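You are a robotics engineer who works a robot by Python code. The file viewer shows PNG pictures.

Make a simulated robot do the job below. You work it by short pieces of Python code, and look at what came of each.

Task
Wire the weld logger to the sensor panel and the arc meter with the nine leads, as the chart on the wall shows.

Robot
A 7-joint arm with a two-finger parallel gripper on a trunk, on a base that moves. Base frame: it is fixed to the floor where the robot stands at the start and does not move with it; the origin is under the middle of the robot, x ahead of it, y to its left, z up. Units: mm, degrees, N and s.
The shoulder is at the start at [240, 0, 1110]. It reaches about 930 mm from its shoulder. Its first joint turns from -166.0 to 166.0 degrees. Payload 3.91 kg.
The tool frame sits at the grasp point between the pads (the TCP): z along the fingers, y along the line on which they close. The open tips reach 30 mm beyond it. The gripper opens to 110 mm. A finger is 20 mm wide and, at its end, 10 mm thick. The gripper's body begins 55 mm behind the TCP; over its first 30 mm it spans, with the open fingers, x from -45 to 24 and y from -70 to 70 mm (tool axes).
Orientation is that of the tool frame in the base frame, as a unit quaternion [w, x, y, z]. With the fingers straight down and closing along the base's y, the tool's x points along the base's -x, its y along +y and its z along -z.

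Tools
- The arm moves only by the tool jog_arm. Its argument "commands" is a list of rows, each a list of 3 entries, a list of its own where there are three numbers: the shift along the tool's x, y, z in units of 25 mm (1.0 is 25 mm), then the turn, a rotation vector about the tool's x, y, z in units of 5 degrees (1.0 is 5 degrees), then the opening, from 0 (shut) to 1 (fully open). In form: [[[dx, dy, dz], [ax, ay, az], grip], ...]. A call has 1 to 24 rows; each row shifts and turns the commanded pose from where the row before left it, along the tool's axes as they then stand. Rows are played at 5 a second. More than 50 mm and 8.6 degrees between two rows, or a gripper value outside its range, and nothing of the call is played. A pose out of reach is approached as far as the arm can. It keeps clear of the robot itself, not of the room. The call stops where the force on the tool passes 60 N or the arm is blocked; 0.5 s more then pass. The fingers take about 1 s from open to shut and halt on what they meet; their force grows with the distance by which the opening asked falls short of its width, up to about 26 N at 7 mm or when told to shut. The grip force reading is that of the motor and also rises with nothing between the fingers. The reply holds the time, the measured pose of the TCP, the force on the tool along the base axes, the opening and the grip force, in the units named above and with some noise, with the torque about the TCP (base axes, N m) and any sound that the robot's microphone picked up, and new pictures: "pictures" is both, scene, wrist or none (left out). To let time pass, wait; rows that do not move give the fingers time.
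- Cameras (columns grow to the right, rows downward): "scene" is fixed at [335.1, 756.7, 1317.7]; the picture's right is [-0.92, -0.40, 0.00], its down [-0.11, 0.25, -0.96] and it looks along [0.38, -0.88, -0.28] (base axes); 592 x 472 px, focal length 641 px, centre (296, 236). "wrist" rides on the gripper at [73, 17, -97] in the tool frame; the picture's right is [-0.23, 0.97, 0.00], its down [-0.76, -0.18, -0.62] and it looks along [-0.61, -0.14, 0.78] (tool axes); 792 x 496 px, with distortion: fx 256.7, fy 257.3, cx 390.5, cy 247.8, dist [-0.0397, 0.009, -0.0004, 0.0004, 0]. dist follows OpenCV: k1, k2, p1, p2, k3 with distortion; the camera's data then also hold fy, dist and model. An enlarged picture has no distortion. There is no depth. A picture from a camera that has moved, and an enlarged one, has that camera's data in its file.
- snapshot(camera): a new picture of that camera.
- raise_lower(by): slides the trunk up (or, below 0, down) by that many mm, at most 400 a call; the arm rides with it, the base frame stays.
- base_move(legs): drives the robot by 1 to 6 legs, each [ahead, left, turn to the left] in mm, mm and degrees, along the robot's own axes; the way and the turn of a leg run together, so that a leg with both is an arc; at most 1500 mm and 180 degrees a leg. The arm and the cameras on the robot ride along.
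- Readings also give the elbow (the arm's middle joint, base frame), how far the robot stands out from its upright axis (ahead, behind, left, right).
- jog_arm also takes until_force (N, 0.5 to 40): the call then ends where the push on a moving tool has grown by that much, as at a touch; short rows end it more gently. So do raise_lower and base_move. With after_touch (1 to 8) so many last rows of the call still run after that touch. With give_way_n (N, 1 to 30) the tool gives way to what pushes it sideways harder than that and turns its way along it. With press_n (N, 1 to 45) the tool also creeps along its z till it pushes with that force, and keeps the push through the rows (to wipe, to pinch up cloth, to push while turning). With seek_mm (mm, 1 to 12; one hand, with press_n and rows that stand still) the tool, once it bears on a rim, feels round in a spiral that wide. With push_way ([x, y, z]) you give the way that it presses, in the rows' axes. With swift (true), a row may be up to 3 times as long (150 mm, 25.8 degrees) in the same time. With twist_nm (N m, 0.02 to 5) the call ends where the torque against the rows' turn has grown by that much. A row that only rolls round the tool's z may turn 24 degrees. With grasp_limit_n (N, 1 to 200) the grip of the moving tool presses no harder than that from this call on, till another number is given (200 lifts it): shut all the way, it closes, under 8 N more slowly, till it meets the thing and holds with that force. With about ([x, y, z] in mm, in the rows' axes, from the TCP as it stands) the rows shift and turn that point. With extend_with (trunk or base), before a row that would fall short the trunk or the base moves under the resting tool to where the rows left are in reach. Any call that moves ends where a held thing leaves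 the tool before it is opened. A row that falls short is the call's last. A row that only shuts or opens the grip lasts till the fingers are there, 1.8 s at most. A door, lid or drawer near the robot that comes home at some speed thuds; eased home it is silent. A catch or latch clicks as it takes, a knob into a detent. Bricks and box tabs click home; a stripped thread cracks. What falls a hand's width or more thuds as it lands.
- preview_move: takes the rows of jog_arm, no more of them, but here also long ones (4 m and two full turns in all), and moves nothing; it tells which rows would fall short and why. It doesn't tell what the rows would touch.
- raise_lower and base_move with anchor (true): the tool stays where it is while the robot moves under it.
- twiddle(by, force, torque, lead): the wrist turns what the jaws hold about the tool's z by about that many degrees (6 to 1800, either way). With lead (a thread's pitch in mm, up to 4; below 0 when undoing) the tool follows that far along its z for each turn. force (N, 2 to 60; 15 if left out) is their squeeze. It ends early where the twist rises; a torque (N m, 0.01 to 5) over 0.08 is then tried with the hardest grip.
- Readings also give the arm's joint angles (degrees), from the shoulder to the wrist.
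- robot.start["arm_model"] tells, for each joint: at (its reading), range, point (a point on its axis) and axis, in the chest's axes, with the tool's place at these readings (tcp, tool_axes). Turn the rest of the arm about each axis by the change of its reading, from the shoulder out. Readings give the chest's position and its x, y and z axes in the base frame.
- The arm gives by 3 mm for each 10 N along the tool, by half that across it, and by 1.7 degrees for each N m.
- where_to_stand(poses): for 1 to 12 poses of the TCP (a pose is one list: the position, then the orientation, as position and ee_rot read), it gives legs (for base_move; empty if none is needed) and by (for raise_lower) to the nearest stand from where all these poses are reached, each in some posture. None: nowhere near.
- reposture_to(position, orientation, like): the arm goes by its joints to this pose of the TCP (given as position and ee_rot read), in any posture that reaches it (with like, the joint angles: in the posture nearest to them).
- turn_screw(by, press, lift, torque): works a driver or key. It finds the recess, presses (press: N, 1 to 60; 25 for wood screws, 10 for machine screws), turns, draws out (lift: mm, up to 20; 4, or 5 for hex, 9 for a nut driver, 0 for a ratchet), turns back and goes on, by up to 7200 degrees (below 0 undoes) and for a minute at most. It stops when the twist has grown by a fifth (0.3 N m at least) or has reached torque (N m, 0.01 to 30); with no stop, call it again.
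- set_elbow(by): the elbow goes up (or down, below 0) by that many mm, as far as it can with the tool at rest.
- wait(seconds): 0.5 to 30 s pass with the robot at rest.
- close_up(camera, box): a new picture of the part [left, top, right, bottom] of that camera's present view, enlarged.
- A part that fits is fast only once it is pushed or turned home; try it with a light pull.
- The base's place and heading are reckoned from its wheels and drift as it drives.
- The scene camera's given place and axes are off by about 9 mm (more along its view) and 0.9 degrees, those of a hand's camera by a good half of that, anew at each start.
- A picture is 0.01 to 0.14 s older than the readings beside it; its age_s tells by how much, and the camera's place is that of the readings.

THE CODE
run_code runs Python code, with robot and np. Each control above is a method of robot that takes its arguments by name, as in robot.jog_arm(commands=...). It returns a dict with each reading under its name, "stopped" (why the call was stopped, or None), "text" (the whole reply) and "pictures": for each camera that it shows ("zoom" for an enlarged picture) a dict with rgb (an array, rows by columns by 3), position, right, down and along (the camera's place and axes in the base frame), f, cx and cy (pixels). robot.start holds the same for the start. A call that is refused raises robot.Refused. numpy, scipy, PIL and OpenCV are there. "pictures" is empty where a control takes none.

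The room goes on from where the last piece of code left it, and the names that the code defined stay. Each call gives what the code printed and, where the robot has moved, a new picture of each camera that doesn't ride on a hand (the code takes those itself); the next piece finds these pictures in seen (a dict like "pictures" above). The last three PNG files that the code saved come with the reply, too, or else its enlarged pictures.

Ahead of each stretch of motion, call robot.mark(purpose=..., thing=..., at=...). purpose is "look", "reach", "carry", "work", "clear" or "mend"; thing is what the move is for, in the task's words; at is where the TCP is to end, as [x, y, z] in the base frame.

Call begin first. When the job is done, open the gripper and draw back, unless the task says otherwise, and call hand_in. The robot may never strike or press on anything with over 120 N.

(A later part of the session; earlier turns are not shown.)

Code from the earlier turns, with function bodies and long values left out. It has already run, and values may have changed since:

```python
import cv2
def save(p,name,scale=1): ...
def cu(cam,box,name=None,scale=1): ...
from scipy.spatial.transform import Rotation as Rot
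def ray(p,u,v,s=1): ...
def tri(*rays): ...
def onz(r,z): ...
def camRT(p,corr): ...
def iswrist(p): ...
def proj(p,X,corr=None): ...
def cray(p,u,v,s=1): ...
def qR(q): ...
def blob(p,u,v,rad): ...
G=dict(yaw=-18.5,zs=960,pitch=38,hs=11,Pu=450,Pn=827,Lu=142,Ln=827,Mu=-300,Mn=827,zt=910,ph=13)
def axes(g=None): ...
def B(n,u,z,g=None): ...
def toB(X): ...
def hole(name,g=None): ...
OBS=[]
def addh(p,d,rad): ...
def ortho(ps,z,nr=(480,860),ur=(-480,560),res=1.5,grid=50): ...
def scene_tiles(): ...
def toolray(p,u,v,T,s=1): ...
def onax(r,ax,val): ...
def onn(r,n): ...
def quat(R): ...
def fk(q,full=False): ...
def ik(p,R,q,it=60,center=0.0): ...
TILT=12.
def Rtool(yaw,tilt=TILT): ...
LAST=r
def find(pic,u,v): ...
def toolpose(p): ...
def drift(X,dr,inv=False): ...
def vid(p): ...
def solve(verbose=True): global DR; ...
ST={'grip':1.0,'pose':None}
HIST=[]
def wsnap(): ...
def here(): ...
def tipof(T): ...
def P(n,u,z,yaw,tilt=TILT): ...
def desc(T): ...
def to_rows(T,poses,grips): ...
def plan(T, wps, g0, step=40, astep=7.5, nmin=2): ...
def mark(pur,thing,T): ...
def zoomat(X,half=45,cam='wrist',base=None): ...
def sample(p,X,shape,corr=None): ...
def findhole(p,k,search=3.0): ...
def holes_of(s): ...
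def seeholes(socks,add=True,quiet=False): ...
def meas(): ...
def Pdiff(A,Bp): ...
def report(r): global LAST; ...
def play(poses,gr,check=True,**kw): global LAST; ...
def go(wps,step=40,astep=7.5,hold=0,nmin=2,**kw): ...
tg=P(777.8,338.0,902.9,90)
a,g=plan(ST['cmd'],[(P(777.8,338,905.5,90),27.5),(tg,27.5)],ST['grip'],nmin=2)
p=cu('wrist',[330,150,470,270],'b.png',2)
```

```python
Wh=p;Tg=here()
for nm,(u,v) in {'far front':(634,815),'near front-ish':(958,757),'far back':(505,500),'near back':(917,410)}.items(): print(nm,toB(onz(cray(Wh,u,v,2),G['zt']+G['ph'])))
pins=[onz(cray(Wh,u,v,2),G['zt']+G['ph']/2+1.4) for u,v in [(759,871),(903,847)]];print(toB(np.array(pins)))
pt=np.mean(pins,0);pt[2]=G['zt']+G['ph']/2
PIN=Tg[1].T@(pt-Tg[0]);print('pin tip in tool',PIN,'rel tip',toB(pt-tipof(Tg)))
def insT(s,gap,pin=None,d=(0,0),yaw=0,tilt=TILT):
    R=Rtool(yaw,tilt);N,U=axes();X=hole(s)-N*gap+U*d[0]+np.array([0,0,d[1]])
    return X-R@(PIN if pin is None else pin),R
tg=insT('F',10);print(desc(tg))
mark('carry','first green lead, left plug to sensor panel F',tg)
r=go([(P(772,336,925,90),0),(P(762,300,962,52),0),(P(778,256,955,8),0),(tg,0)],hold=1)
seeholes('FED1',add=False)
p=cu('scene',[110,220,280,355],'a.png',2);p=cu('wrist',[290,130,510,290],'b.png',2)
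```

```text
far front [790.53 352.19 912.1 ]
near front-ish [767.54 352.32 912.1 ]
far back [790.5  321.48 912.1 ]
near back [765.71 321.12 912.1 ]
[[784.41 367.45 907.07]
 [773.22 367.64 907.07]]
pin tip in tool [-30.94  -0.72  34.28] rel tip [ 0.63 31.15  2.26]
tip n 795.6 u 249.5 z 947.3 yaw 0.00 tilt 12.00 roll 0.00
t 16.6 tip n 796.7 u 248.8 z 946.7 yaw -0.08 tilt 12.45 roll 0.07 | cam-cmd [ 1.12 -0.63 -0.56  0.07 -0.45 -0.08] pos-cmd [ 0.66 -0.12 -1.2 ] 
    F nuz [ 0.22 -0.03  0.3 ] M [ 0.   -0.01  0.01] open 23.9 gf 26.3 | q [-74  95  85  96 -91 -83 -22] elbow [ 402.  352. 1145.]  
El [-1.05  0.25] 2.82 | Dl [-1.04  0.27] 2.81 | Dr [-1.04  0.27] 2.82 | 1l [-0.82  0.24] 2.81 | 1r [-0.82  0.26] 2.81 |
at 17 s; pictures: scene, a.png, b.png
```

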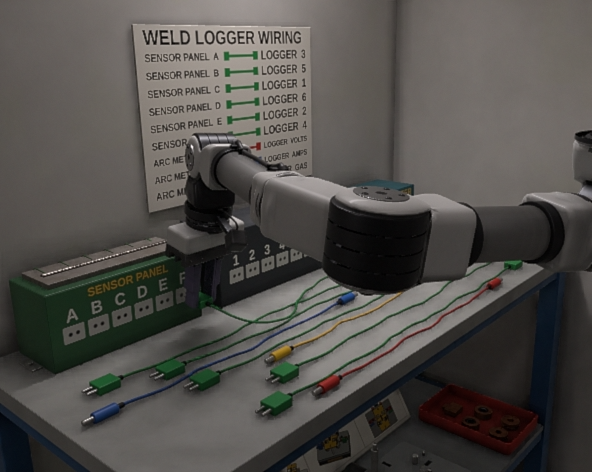

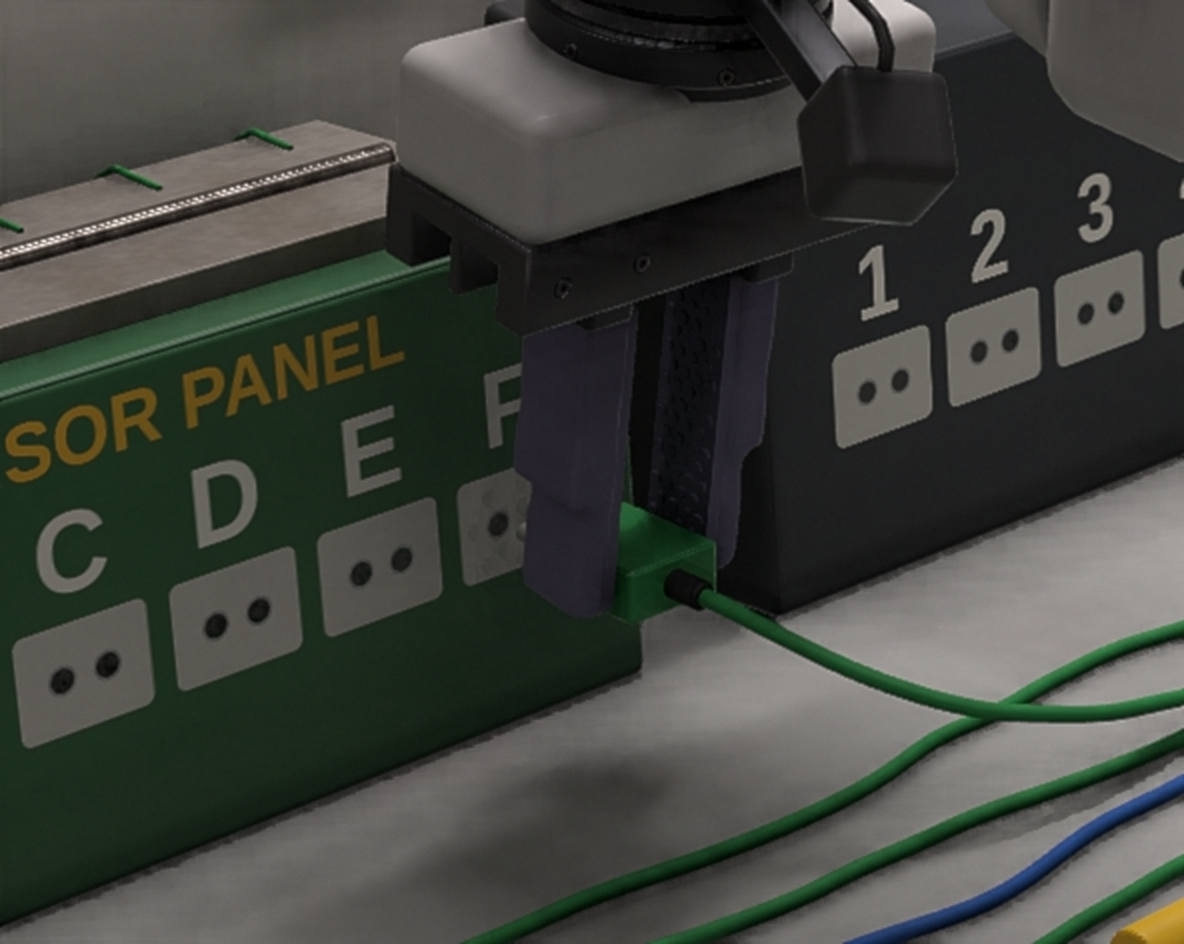

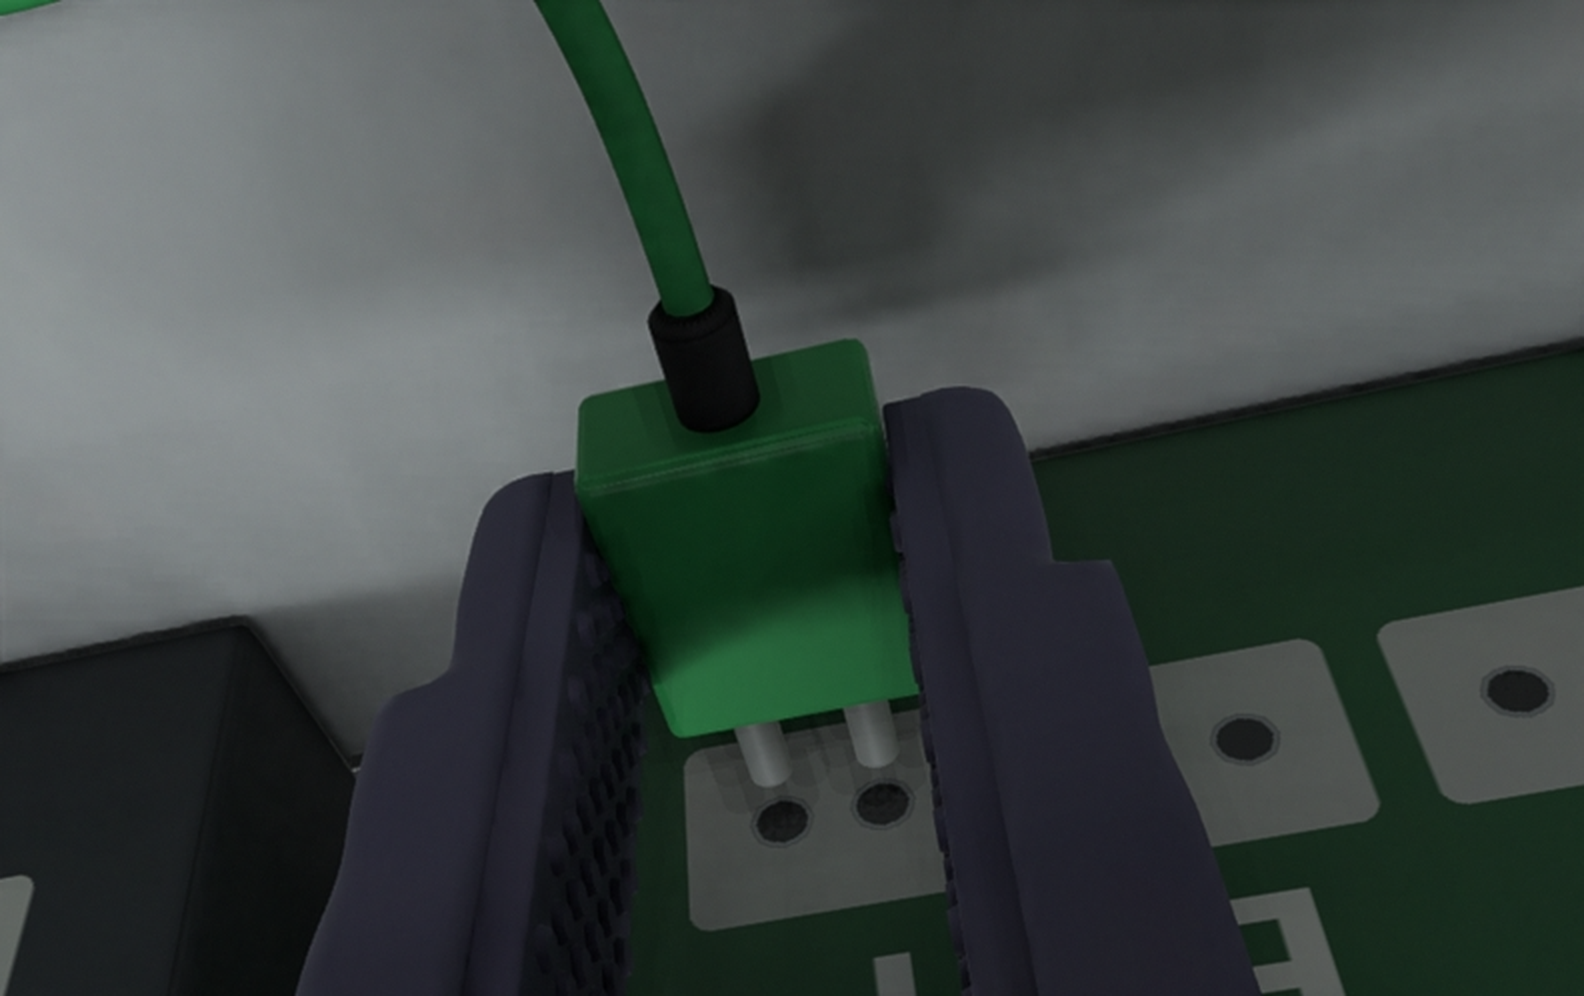

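```python
Wi=p
seeholes('ED1',add=True)
for k,(u,v) in {'Fr':(782,820),'Fl':(883,803)}.items(): OBS.append((Wi,k,u/2,v/2))
import inspect
tp=solve()
Zi=cu('scene',[170,280,215,316],'a.png',2)
print(proj(Zi,hole('Fl'))*2)
T=here();X=T[0]+T[1]@(PIN+[0,5.5,0]);print(toB(X),proj(Zi,X)*2,proj(Wi,X)*2)
```

```text
El [-1.05  0.25] 2.81 | Dl [-1.04  0.27] 2.81 | Dr [-1.05  0.27] 2.82 | 1l [-0.82  0.24] 2.81 | 1r [-0.82  0.26] 2.82 | 
{'s': array([  7.57,   6.3 , -14.75,  -0.15,  -0.59,   1.08]), 'w': array([-2.46, -2.77,  4.38, -0.47, -0.16,  0.12])} sd w [0.25 0.6  0.6  0.05 0.07 0.06] drift [ 0.85 -0.1   0.18]
{'yaw': (-18.2, 0.09), 'zs': (950.02, 0.85), 'pitch': (38.0, 0.03), 'hs': (10.98, 0.03), 'Pu': (438.89, 1.17), 'Pn': (836.35, 0.53), 'Lu': (135.74, 1.17), 'Ln': (836.51, 0.53), 'Mu': (-308.39, 1.29), 'Mn': (836.47, 0.62), 'zt': (899.73, 0.95), 'ph': (12.85, 0.42)}
{'rx': 22.8, 'ry': 55.1, 'rz': -55.7, 'ft': 29.3, 'fo': 65.0}
[0.38, 0.62, 0.61]
[[ 0.02  0.02  0.04  0.03 -0.   -0.01]
 [-0.01 -0.02  0.01  0.01  0.02 -0.01]
 [ 0.01 -0.1  -0.21 -0.01 -0.    0.01]
 [ 0.28 -0.08  0.02  0.01  0.02 -0.01]
 [-0.18  0.39 -0.1  -0.06 -0.03  0.02]]
[306.72 394.62]
[827.62 254.18 949.23] [401.94 439.84] [870.44 747.93]
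at 17 s; pictures: a.png
```

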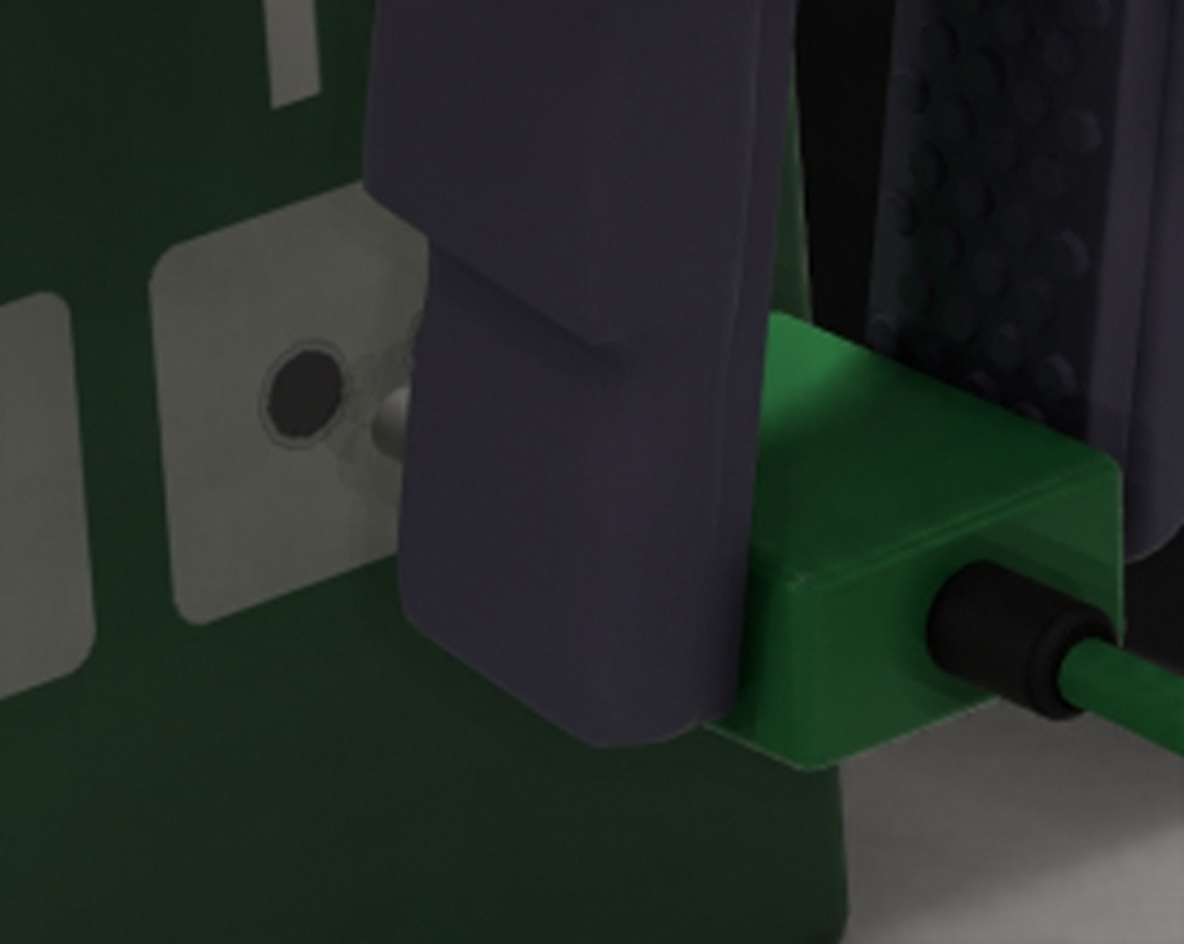

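```python
def ndir(p,u,v): return np.array([(u/2-p['cx'])/p['f'],(v/2-p['cy'])/p['f']])*170
print(ndir(Wh,759,871),ndir(Wi,770,786),'|',ndir(Wh,903,847),ndir(Wi,878,767),'| back',ndir(Wh,505,500),ndir(Wi,577,492),ndir(Wh,887,292),ndir(Wi,862,340))
N,U=axes()
def shift(T,n=0,u=0,z=0): return T[0]+B(n,u,z),T[1]
c=ST['cmd'];tg=shift(c,n=26.5,u=-0.5)
mark('work','push first green plug into sensor panel F',tg)
poses=[shift(c,n=x,u=-0.5) for x in (4.5,8,11,14,17,20,23,26.5)]
r=play(poses,[0]*len(poses),until_force=20)
p=cu('wrist',[330,150,470,270],'b.png',2)
```

```text
[3.72 4.7 ] [4.06 5.55] | [15.26  2.77] [15.68  3.51] | back [-16.64 -25.04] [-16.69 -26.06] [ 13.98 -41.72] [ 13.96 -42.41]
t 18.6 tip n 816.9 u 249.2 z 947.6 yaw -0.01 tilt 10.84 roll -0.07 | cam-cmd [-4.97 -0.32  0.25 -0.07  1.16 -0.05] pos-cmd [-5.28 -0.59 -2.25] 
    F nuz [-11.64  -1.41  -3.5 ] M [-0.02  0.44 -0.02] open 23.9 gf 25.6 | q [-70  95  85  90 -91 -85 -20] elbow [ 424.  341. 1145.]
at 19 s; pictures: scene, b.png
```

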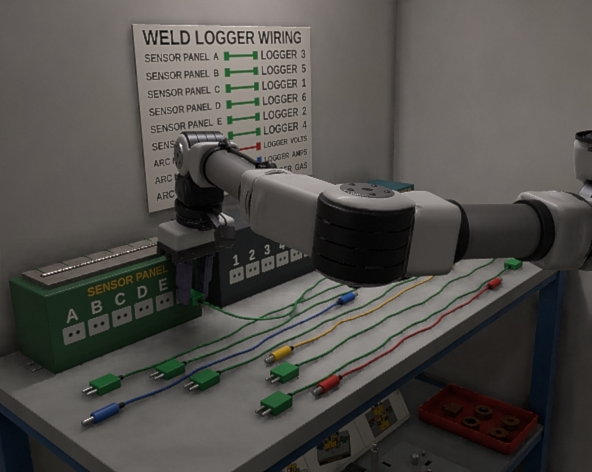

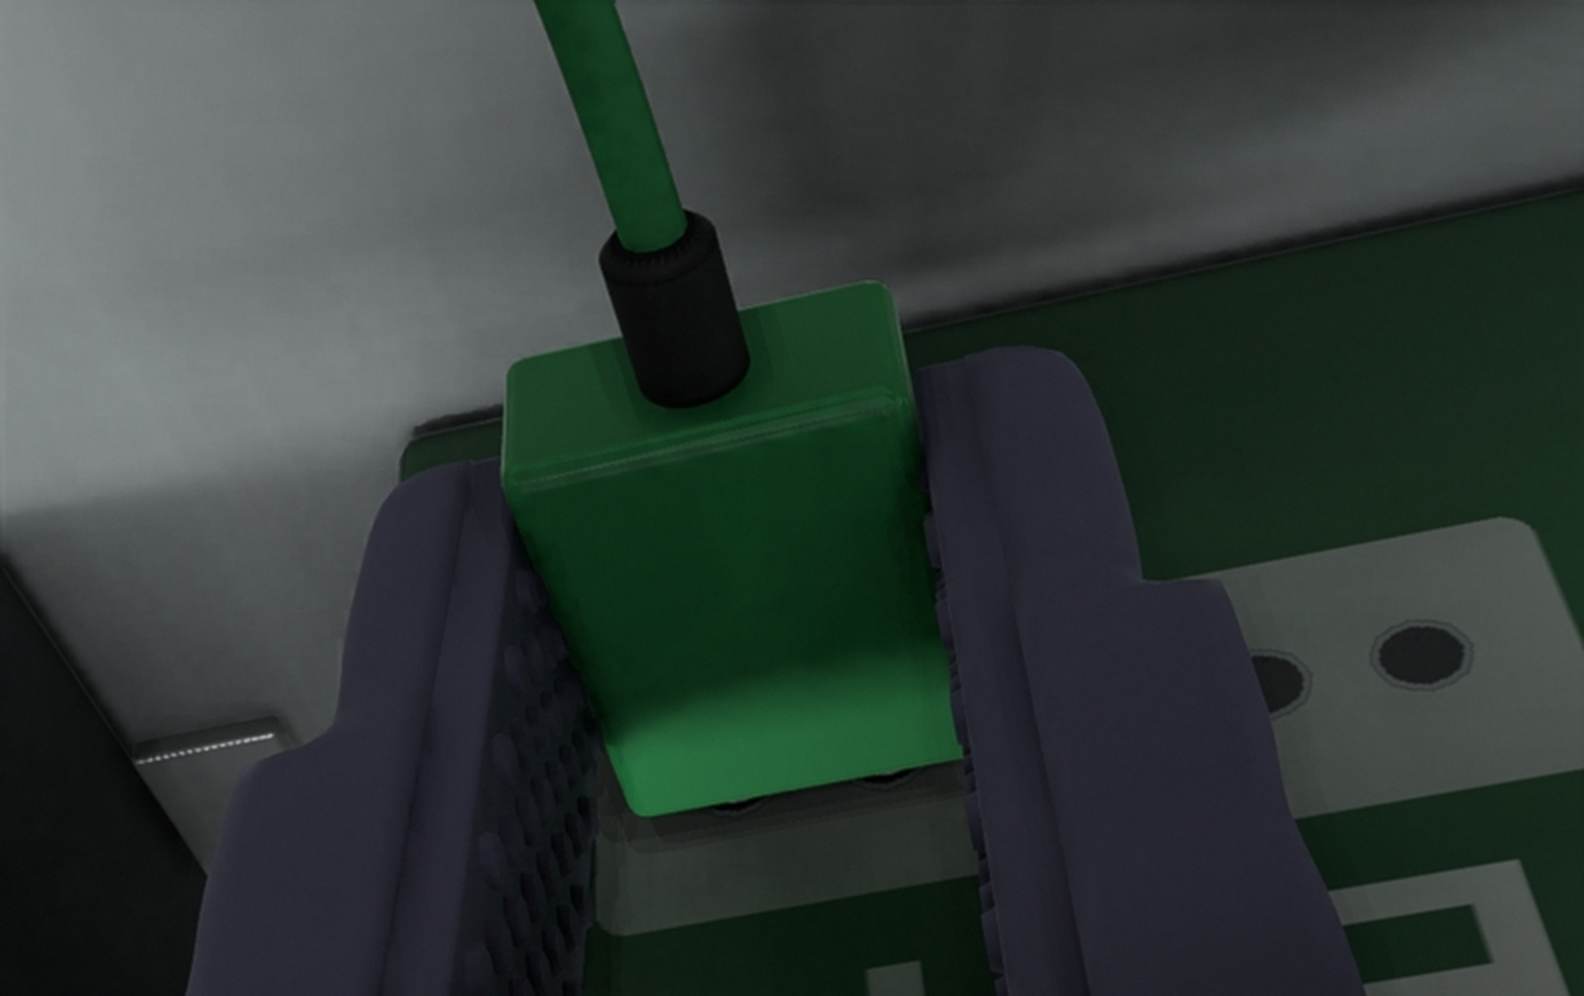

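```python
c=ST['cmd']
mark('work','push first green plug into sensor panel F',shift(c,n=3))
poses=[shift(c,n=x) for x in (2,4,6,8)]
r=play(poses+[poses[-1]],[0]*5,until_force=14)
print(r['text'])
p=cu('wrist',[330,150,470,270],'b.png',2)
Zi=cu('scene',[165,275,220,320],'a.png',2)
```

```text
t 19.8 tip n 819.9 u 249.2 z 947.0 yaw -0.09 tilt 10.13 roll -0.00 | cam-cmd [-9.95 -0.34 -0.34 -0.    1.87 -0.13] pos-cmd [-9.28 -0.56 -0.33] 
    F nuz [-22.74  -0.95  -4.  ] M [-0.03  0.79 -0.06] open 23.9 gf 26.0 | q [-69  95  85  89 -92 -86 -20] elbow [ 432.  341. 1145.]  ['heard: snap']
t: 19.8
position: [852.3, -18.1, 976.5]
ee_rot: [0.087, 0.158, 0.984, -0.014]
contact_force: [-21.9, 6.2, -4.0]
torque: [0.22, 0.76, -0.06]
opening: 23.9
grasp_force: 26.0
joint angles: [-69.1, 95.1, 85.0, 88.6, -91.6, -85.7, -19.9]
elbow: [517.2, 189.4, 1145.0]
joints allow a turn about the tool's z of: [190.0, -150.0]
trunk travel left (down, up): [-625.0, 58.0]
robot x, y, heading: [31.8, 6.7, -18.0]
stands out: [818.0, 340.0, 385.0, 340.0]
chest position: [166.2, -37.6, 1107.1]
chest axes: [[0.9502, -0.3116, 0.0014], [0.3116, 0.9502, 0.0], [-0.0013, 0.0005, 1.0]]
heard: snap
at 20 s; pictures: scene, b.png, a.png
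```

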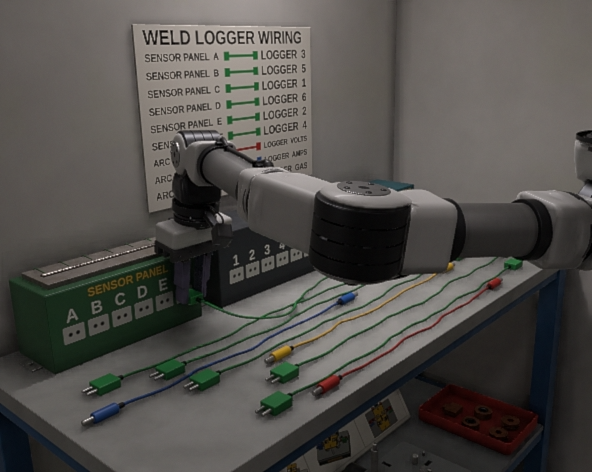

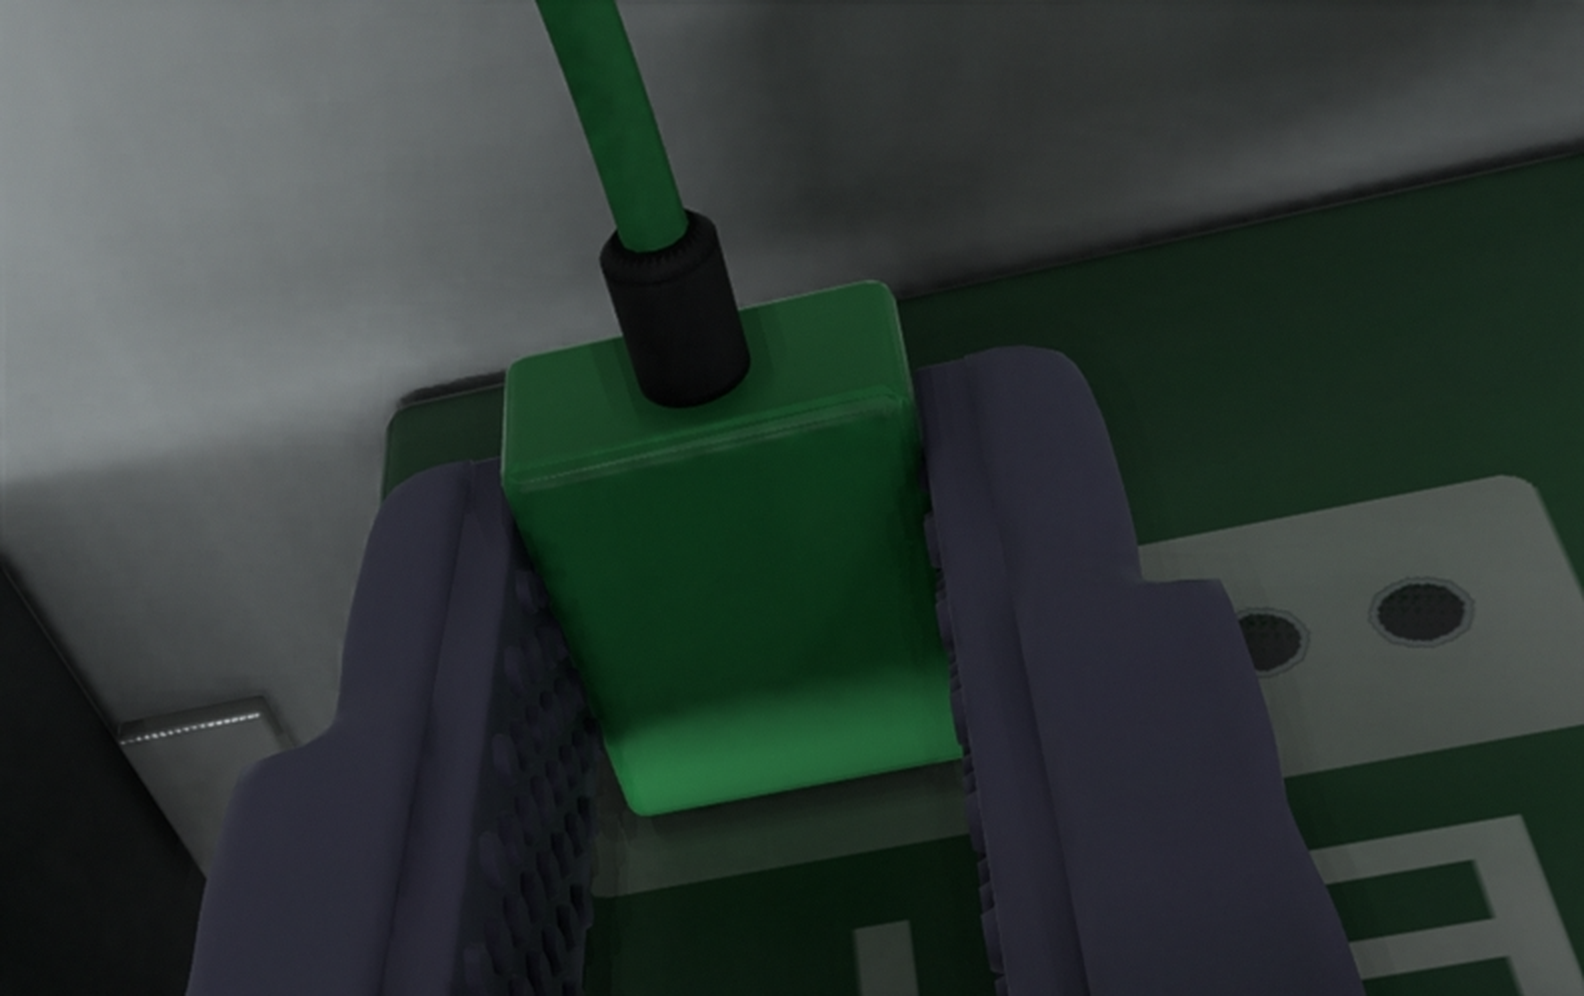

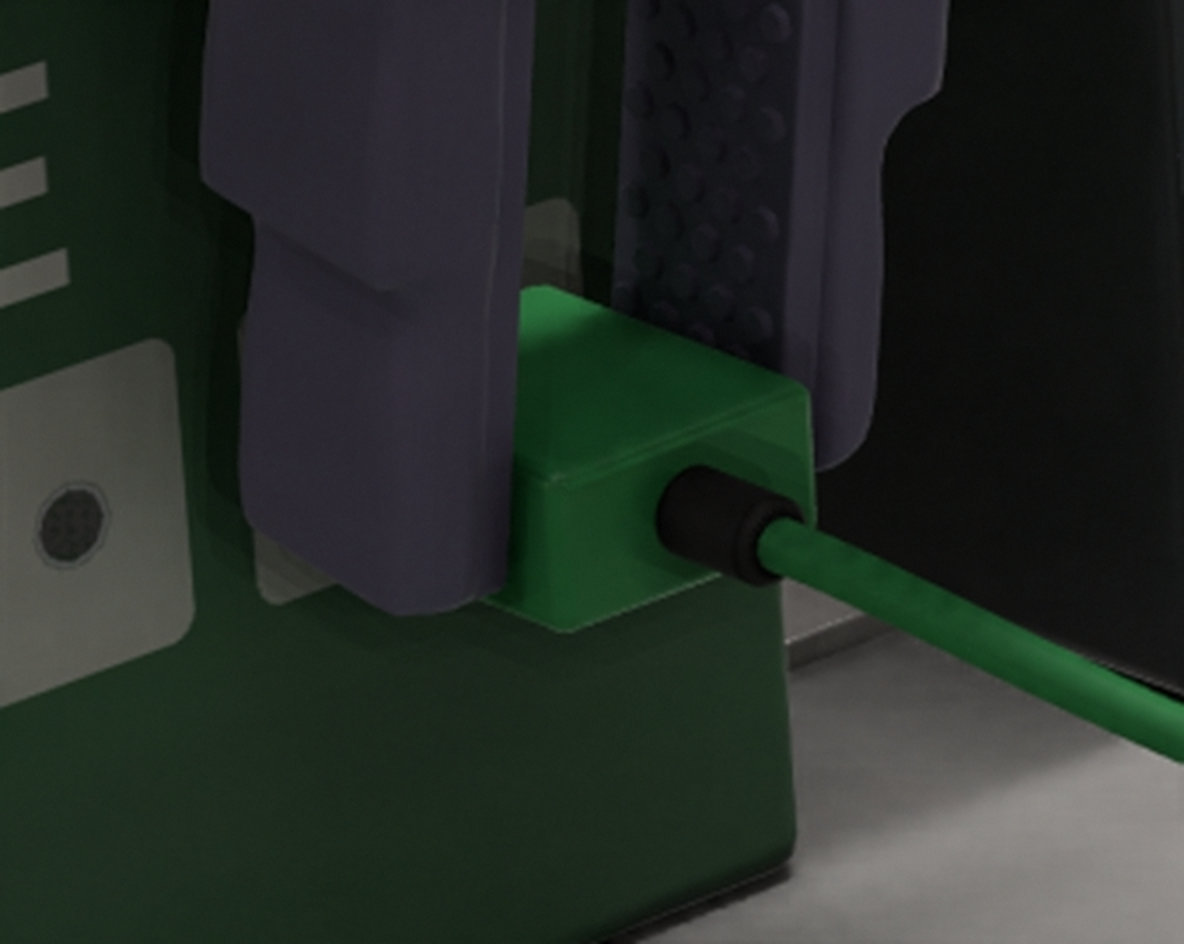

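```python
c=ST['cmd']
mark('work','light pull on the plug in sensor panel F',shift(c,n=-11.5))
poses=[shift(c,n=x) for x in (-7,-11.5,-11.5,-11.5)]
r=play(poses,[0]*4)
p=cu('wrist',[330,150,470,270],'b.png',2)
```

```text
t 20.7 tip n 819.4 u 249.6 z 945.2 yaw -0.02 tilt 11.97 roll 0.04 | cam-cmd [ 1.05  0.   -2.08  0.04  0.03 -0.06] pos-cmd [ 1.68 -0.6  -1.73] 
    F nuz [ 5.7   0.93 -2.5 ] M [0.02 0.1  0.05] open 23.9 gf 26.1 | q [-71  95  84  91 -90 -84 -21] elbow [ 422.  342. 1139.]  ['mean force: [5.87, -0.43, -1.68]']
at 21 s; pictures: scene, b.png
```

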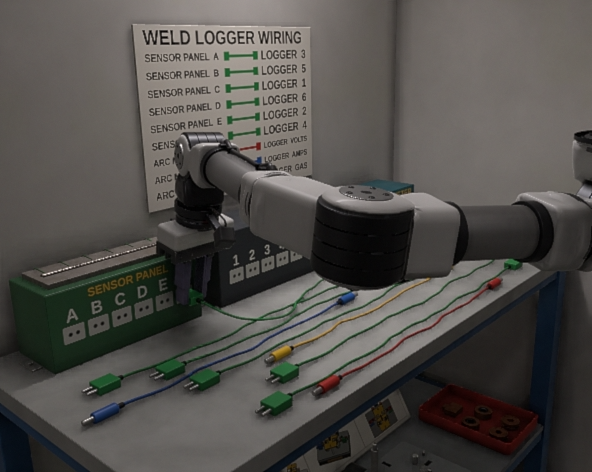

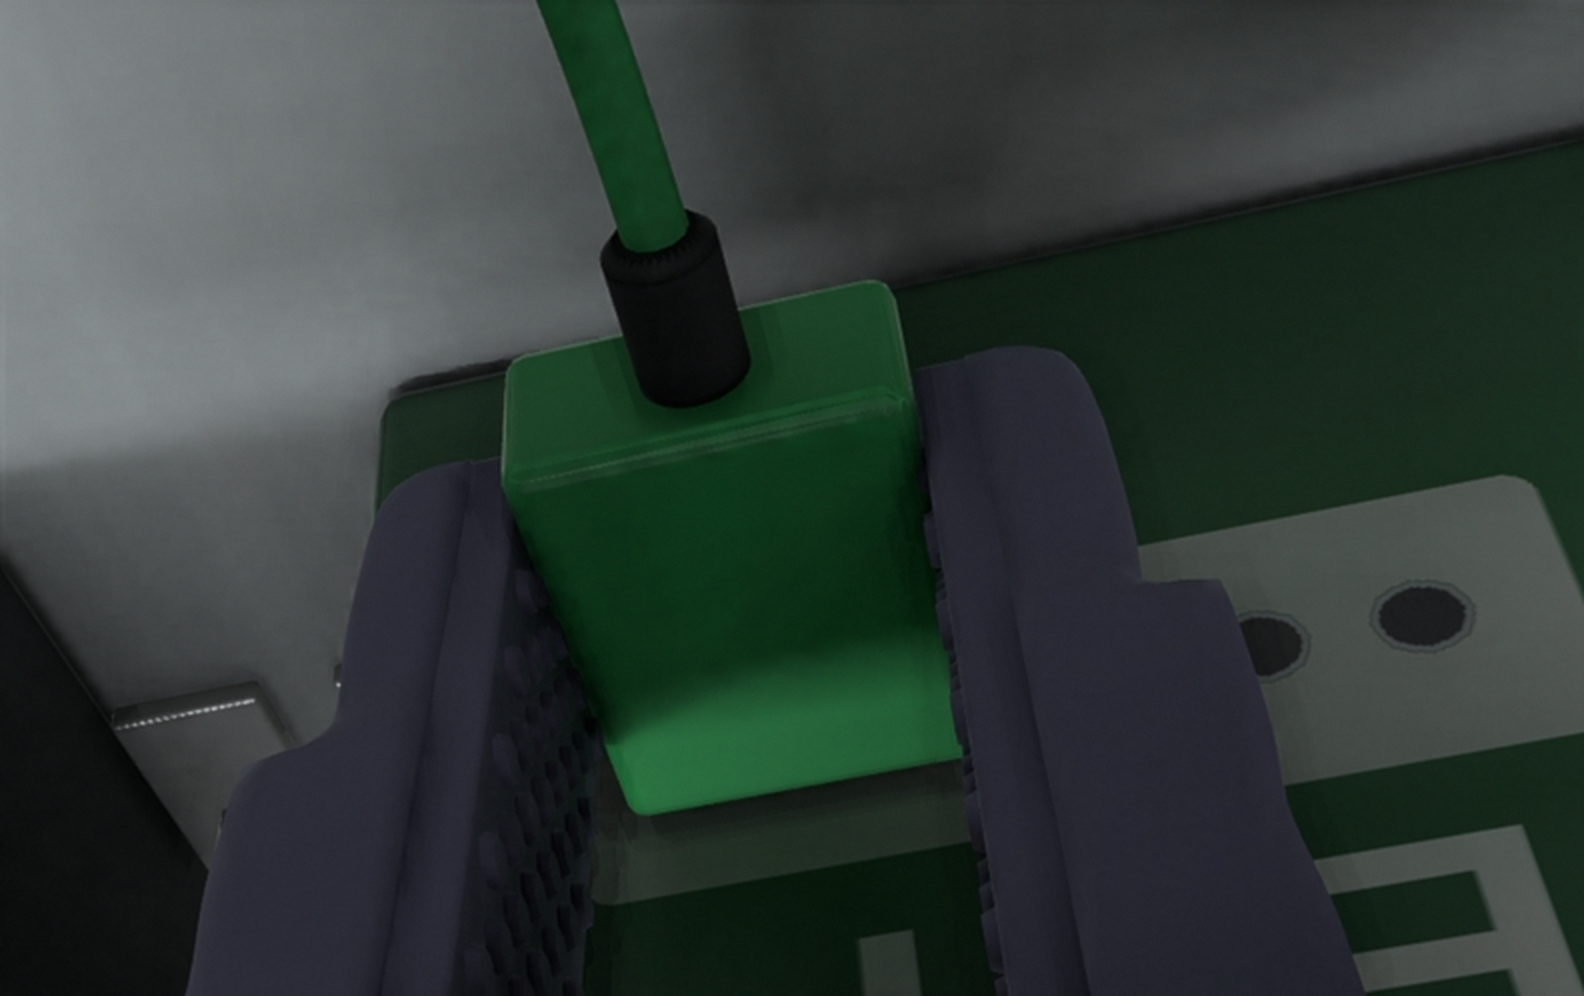

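```python
p1=cu('scene',[195,265,345,345],'a.png',2)
p2=cu('scene',[255,280,315,328],'b.png',2)
w=wsnap();save(w,'c.png',2)
```

```text
at 21 s; pictures: a.png, b.png, c.png
```

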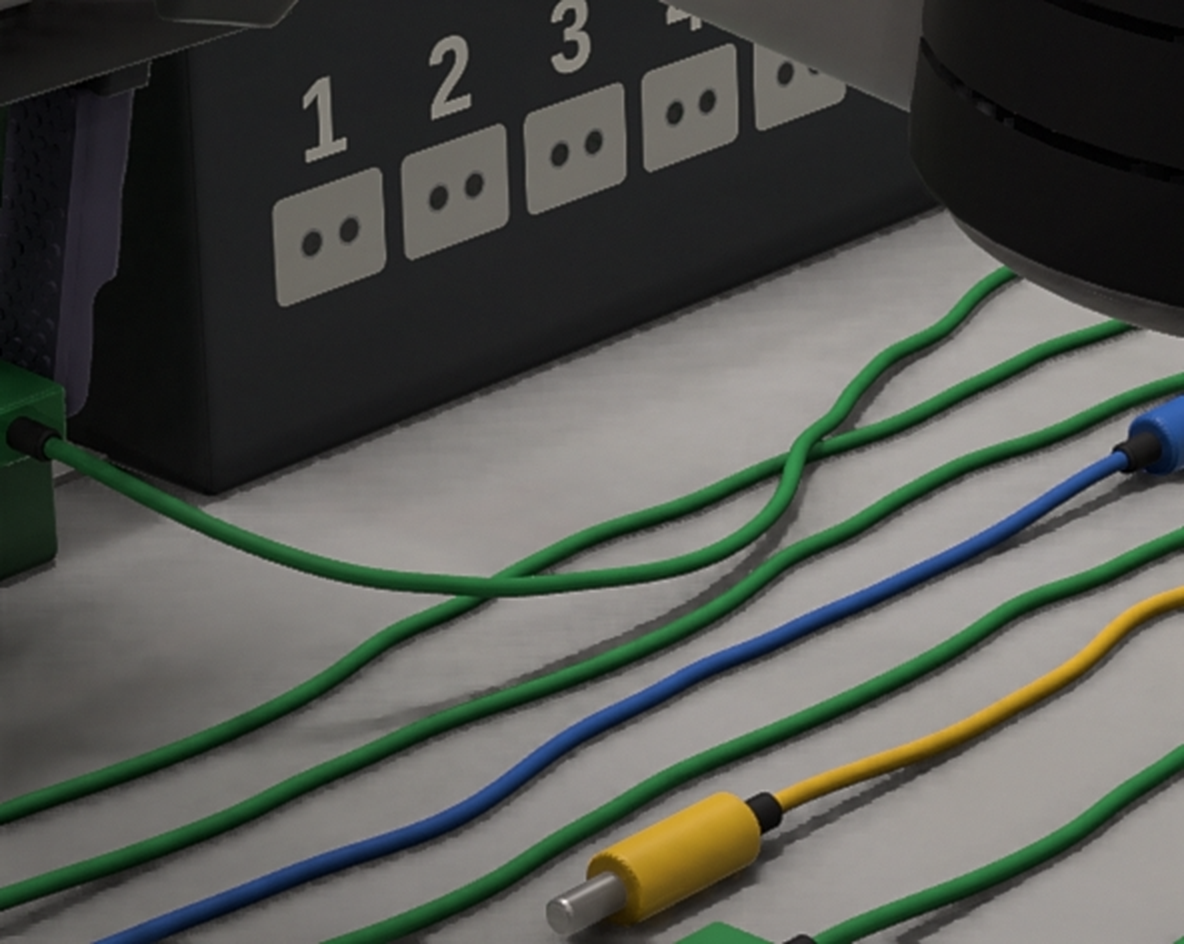

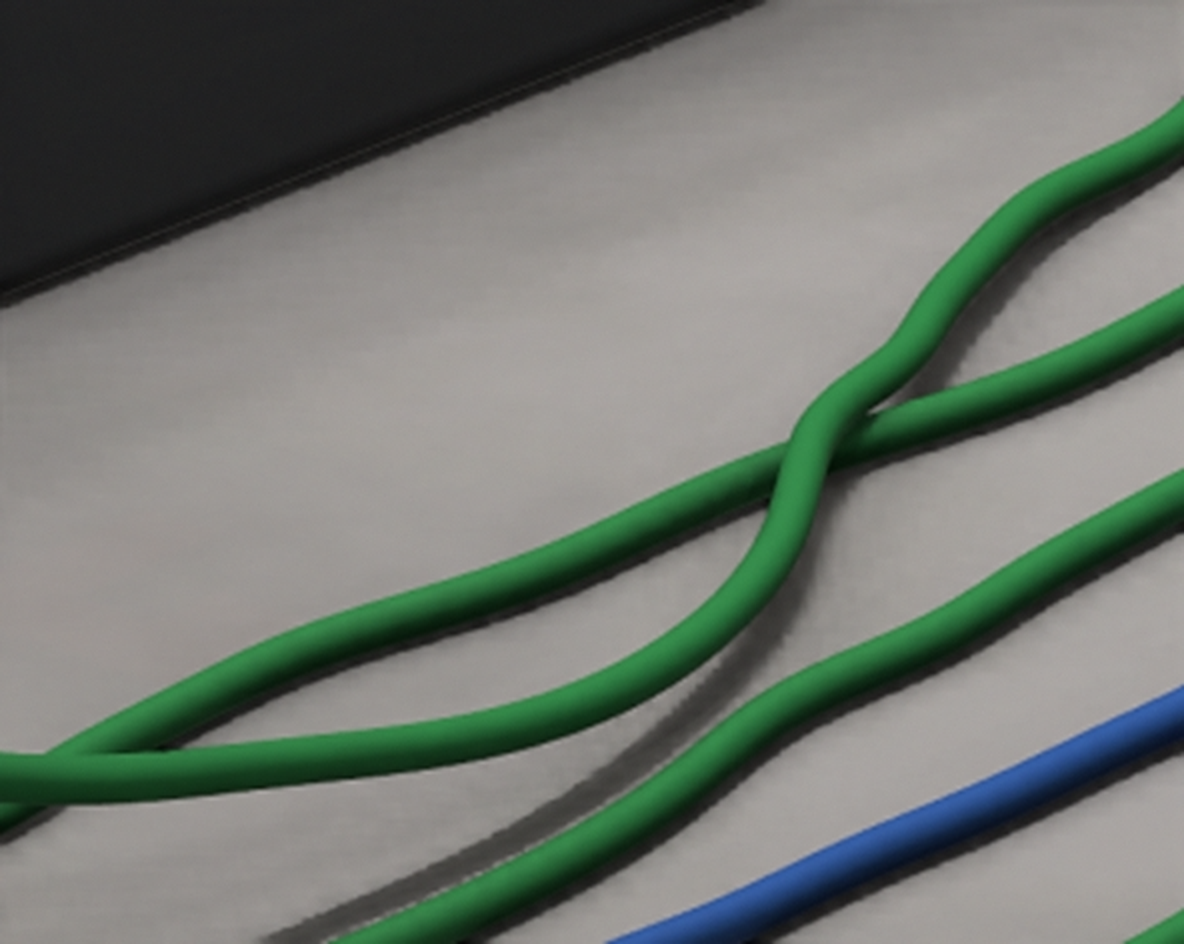

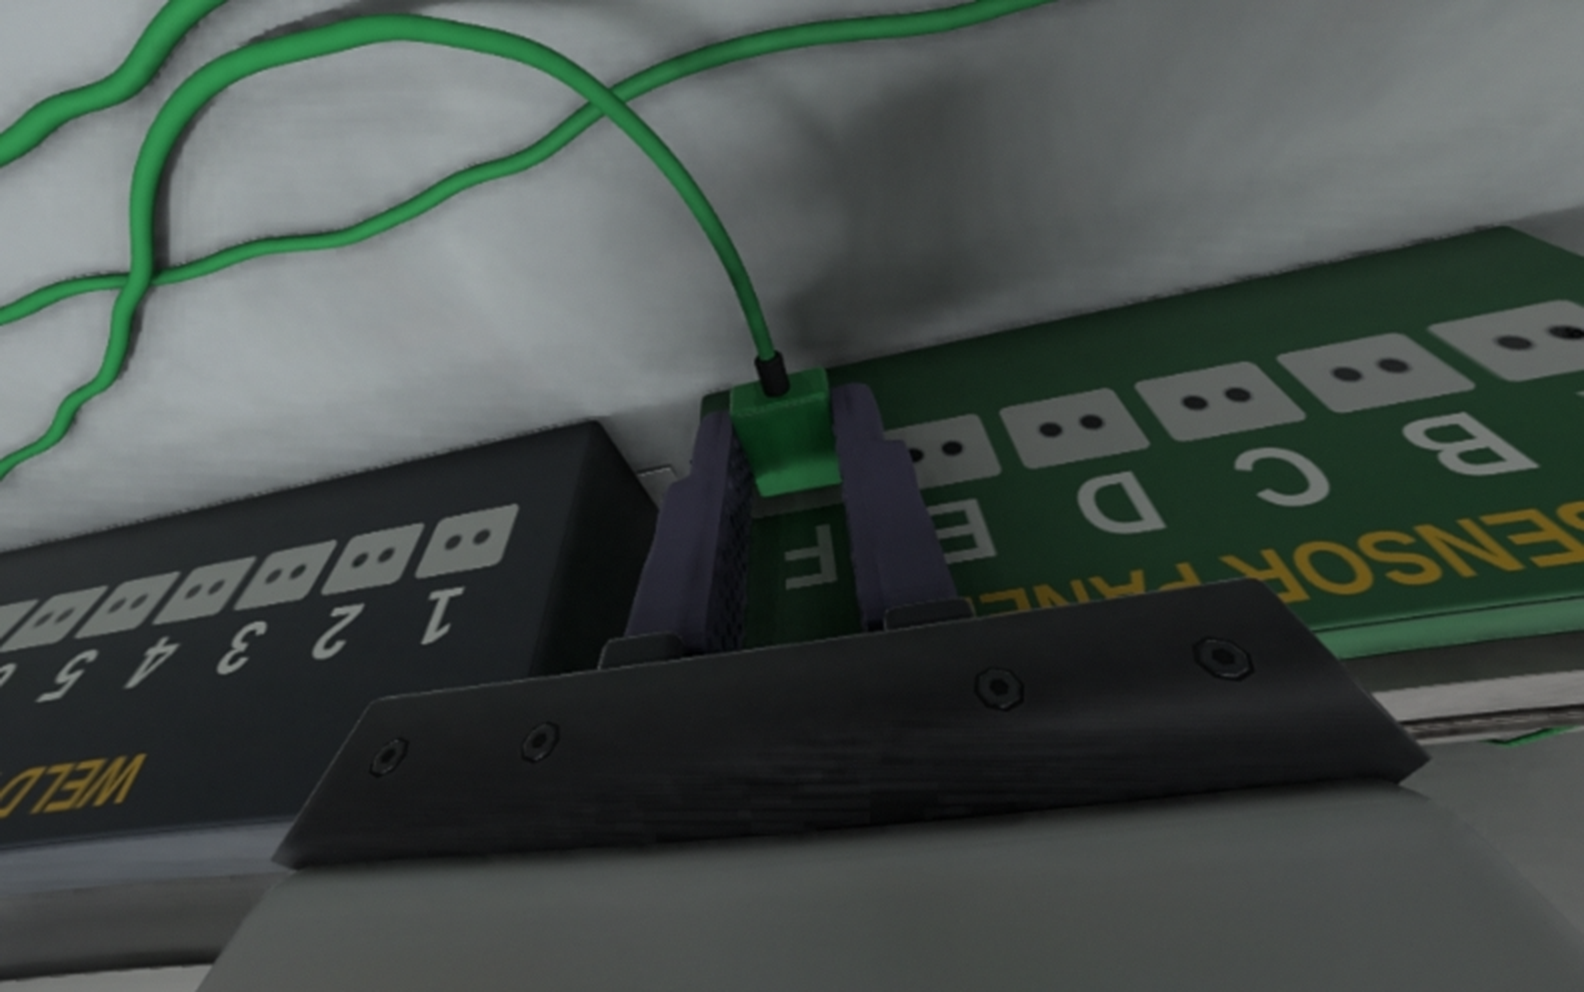

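```python
from scipy.optimize import minimize
from scipy.spatial import ConvexHull
from scipy.ndimage import map_coordinates,gaussian_filter
DIM={'g':[30.8,24.4,12.85],'r':[31.,15.,15.]}
def chroma(rgb,col):
    a=rgb.astype(float)+6;R,Gr,Bl=a[...,0],a[...,1],a[...,2];s=R+Gr+Bl
    v={'green':(Gr-np.maximum(R,Bl))/s/.16,'blue':(Bl-np.maximum(R,Gr*.9))/s/.17,'red':(R-np.maximum(Gr,Bl))/s/.25,'yellow':(np.minimum(R,Gr*1.2)-Bl)/s/.25}[col]
    return np.clip((v-.25)/.6,0,1)
def bodypts(col,dim=None):
    if col=='green':
        L,W,H=dim or DIM['g'];e=.35
        return np.array([[x*(L/2-e*(k!=0)),y*(W/2-e*(k!=1)),z*(H/2-e*(k!=2))] for x in(-1,1) for y in(-1,1) for z in(-1,1) for k in range(3)])
    L,W,H=dim or DIM['r'];t=np.linspace(0,2*np.pi,32,endpoint=False)
    return np.array([[x*(L/2-e),(W/2-.6+e)*np.cos(a),(W/2-.6+e)*np.sin(a)] for x in(-1,1) for a in t for e in(0,.6)])
def plugX(col,n,u,yaw,dim=None,pitch=0,dz=0):
    H=(dim or DIM['g' if col=='green' else 'r'])[2]
    return B(n,u,G['zt']+H/2+dz),Rot.from_euler('ZY',[G['yaw']+yaw,-pitch],degrees=True).as_matrix()
def silscore(p,m,X,band):
    uv=proj(p,X);h=uv[ConvexHull(uv).vertices];h2=np.roll(h,-1,0);d=h2-h;l=np.linalg.norm(d,axis=1);cl=np.r_[0,np.cumsum(l)]
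    s=(np.arange(160)+.5)/160*cl[-1];i=np.searchsorted(cl,s)-1;q=h[i]+d[i]*((s-cl[i])/l[i])[:,None];nr=np.c_[d[i,1],-d[i,0]]/l[i,None]
    f=lambda q:map_coordinates(m,[q[:,1]-.5,q[:,0]-.5],order=1,mode='nearest')
    return np.mean([f(q-nr*b)-f(q+nr*b) for b in (band*.25,band*.6,band)]),h
def fitplug(p,col,n,u,yaw,show='a.png',fitdim=False):
    m=gaussian_filter(chroma(p['rgb'],col),1);ppm=p['f']/np.linalg.norm(B(n,u,906)-p['position'])
    def cost(x,band):
        dim=None
        if len(x)>3: dim=[x[3],x[4],DIM['g'][2] if col=='green' else x[4]]
        c,R=plugX(col,*x[:3],dim);return -silscore(p,m,c+bodypts(col,dim)@R.T,band*ppm)[0]
    x=np.array([n,u,yaw],float)
    for band,st in((7,4),(2.5,1.5),(.8,.5)):
        s=minimize(cost,x,args=(band,),method='Nelder-Mead',options=dict(initial_simplex=np.vstack([x,x+np.diag([st,st,st*2])]),xatol=.03,fatol=1e-4));x=s.x
    if fitdim:
        y=np.r_[x,DIM['g' if col=='green' else 'r'][:2]];s2=minimize(cost,y,args=(.8,),method='Nelder-Mead',options=dict(initial_simplex=np.vstack([y,y+np.eye(5)*.5]),xatol=.02,fatol=1e-4));print('dims',s2.x,s2.fun)
    print('plug',col,x,'score',round(-s.fun,2))
    if show:
        im=cv2.resize(p['rgb'],None,fx=1.5,fy=1.5);c,R=plugX(col,*x);h=silscore(p,m,c+bodypts(col)@R.T,1)[1]
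        cv2.polylines(im,[np.int32(h*1.5)],True,(255,0,255),1);save(im,show)
    return x
def hoverlook(col,n,u,yaw,opening,fitdim=False,half=70):
    p=zoomat(B(n,u,906),half=half);x=fitplug(p,col,n,u,yaw,show=None,fitdim=fitdim)
    im=cv2.resize(p['rgb'],None,fx=1.5,fy=1.5);c,R=plugX(col,*x);uv=proj(p,c+bodypts(col)@R.T)
    cv2.polylines(im,[np.int32(uv[ConvexHull(uv).vertices]*1.5)],True,(255,0,255),1)
    for s in(-1,1):
        q=np.array([[a,s*(opening/2+b),G['zt']+3-c[2]] for a,b in[(-10,0),(10,0),(10,10),(-10,10)]])
        cv2.polylines(im,[np.int32(proj(p,c+q@R.T)*1.5)],True,(255,255,0),1)
    save(im,'a.png');return x
def release(opening,up=22,du=0):
    c=ST['cmd'];return [shift(c,n=1.0,u=du*.5),shift(c,n=1.0,u=du),shift(c,n=1.0,u=du)],[opening/110]*3
def leave(opening,wps,back=1.0,hold=1,du=0,**kw):
    c=shift(ST['cmd'],n=back);robot.mark(purpose='clear',thing=ST.get('thing','plug'),at=[round(float(x),1) for x in shift(c,z=24)[0]])
    r=play([c,c],[ST['grip'],opening/110]) if False else play([c],[opening/110])
    return r
c=ST['cmd']
mark('clear','first green lead, left plug',shift(c,n=1))
r=play([shift(c,n=1),shift(c,n=1)],[34/110]*2)
c=ST['cmd'];tg=P(718,368,942,90)
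mark('reach','third green lead, left plug',tg)
r=go([(shift(c,n=-5,z=24),34),(P(765,305,985,45),33),(P(722,362,965,86),33),(tg,33)],hold=1)
x=hoverlook('green',718,368,90,33,fitdim=True)
p=cu('scene',[100,250,260,380],'b.png',2)
```

```text
t 21.7 tip n 818.8 u 249.0 z 947.1 yaw 0.06 tilt 11.93 roll 0.16 | cam-cmd [-0.54 -0.55 -0.18  0.16  0.07  0.02] pos-cmd [ 0.24 -0.54  0.07] 
    F nuz [-0.51 -1.01  0.3 ] M [-0.01 -0.    0.02] open 33.8 gf 0.0 | q [-71  95  84  91 -90 -84 -21] elbow [ 422.  342. 1139.]  
t 25.2 tip n 717.7 u 368.3 z 943.6 yaw 90.00 tilt 12.04 roll -0.13 | cam-cmd [-0.26  0.32  1.6   0.04 -0.13  0.  ] pos-cmd [-0.38 -0.91  0.88] 
    F nuz [-0.38  0.51 -0.3 ] M [-0.02 -0.02  0.04] open 33.8 gf 0.1 | q [ -82  100   90   94  -88  -92 -102] elbow [ 357.  360. 1172.]  
dims [718.81 371.06  89.73  31.17  24.72] -0.7872384578213766
plug green [718.83 371.01  90.03] score 0.74
at 25 s; pictures: scene, a.png, b.png
```

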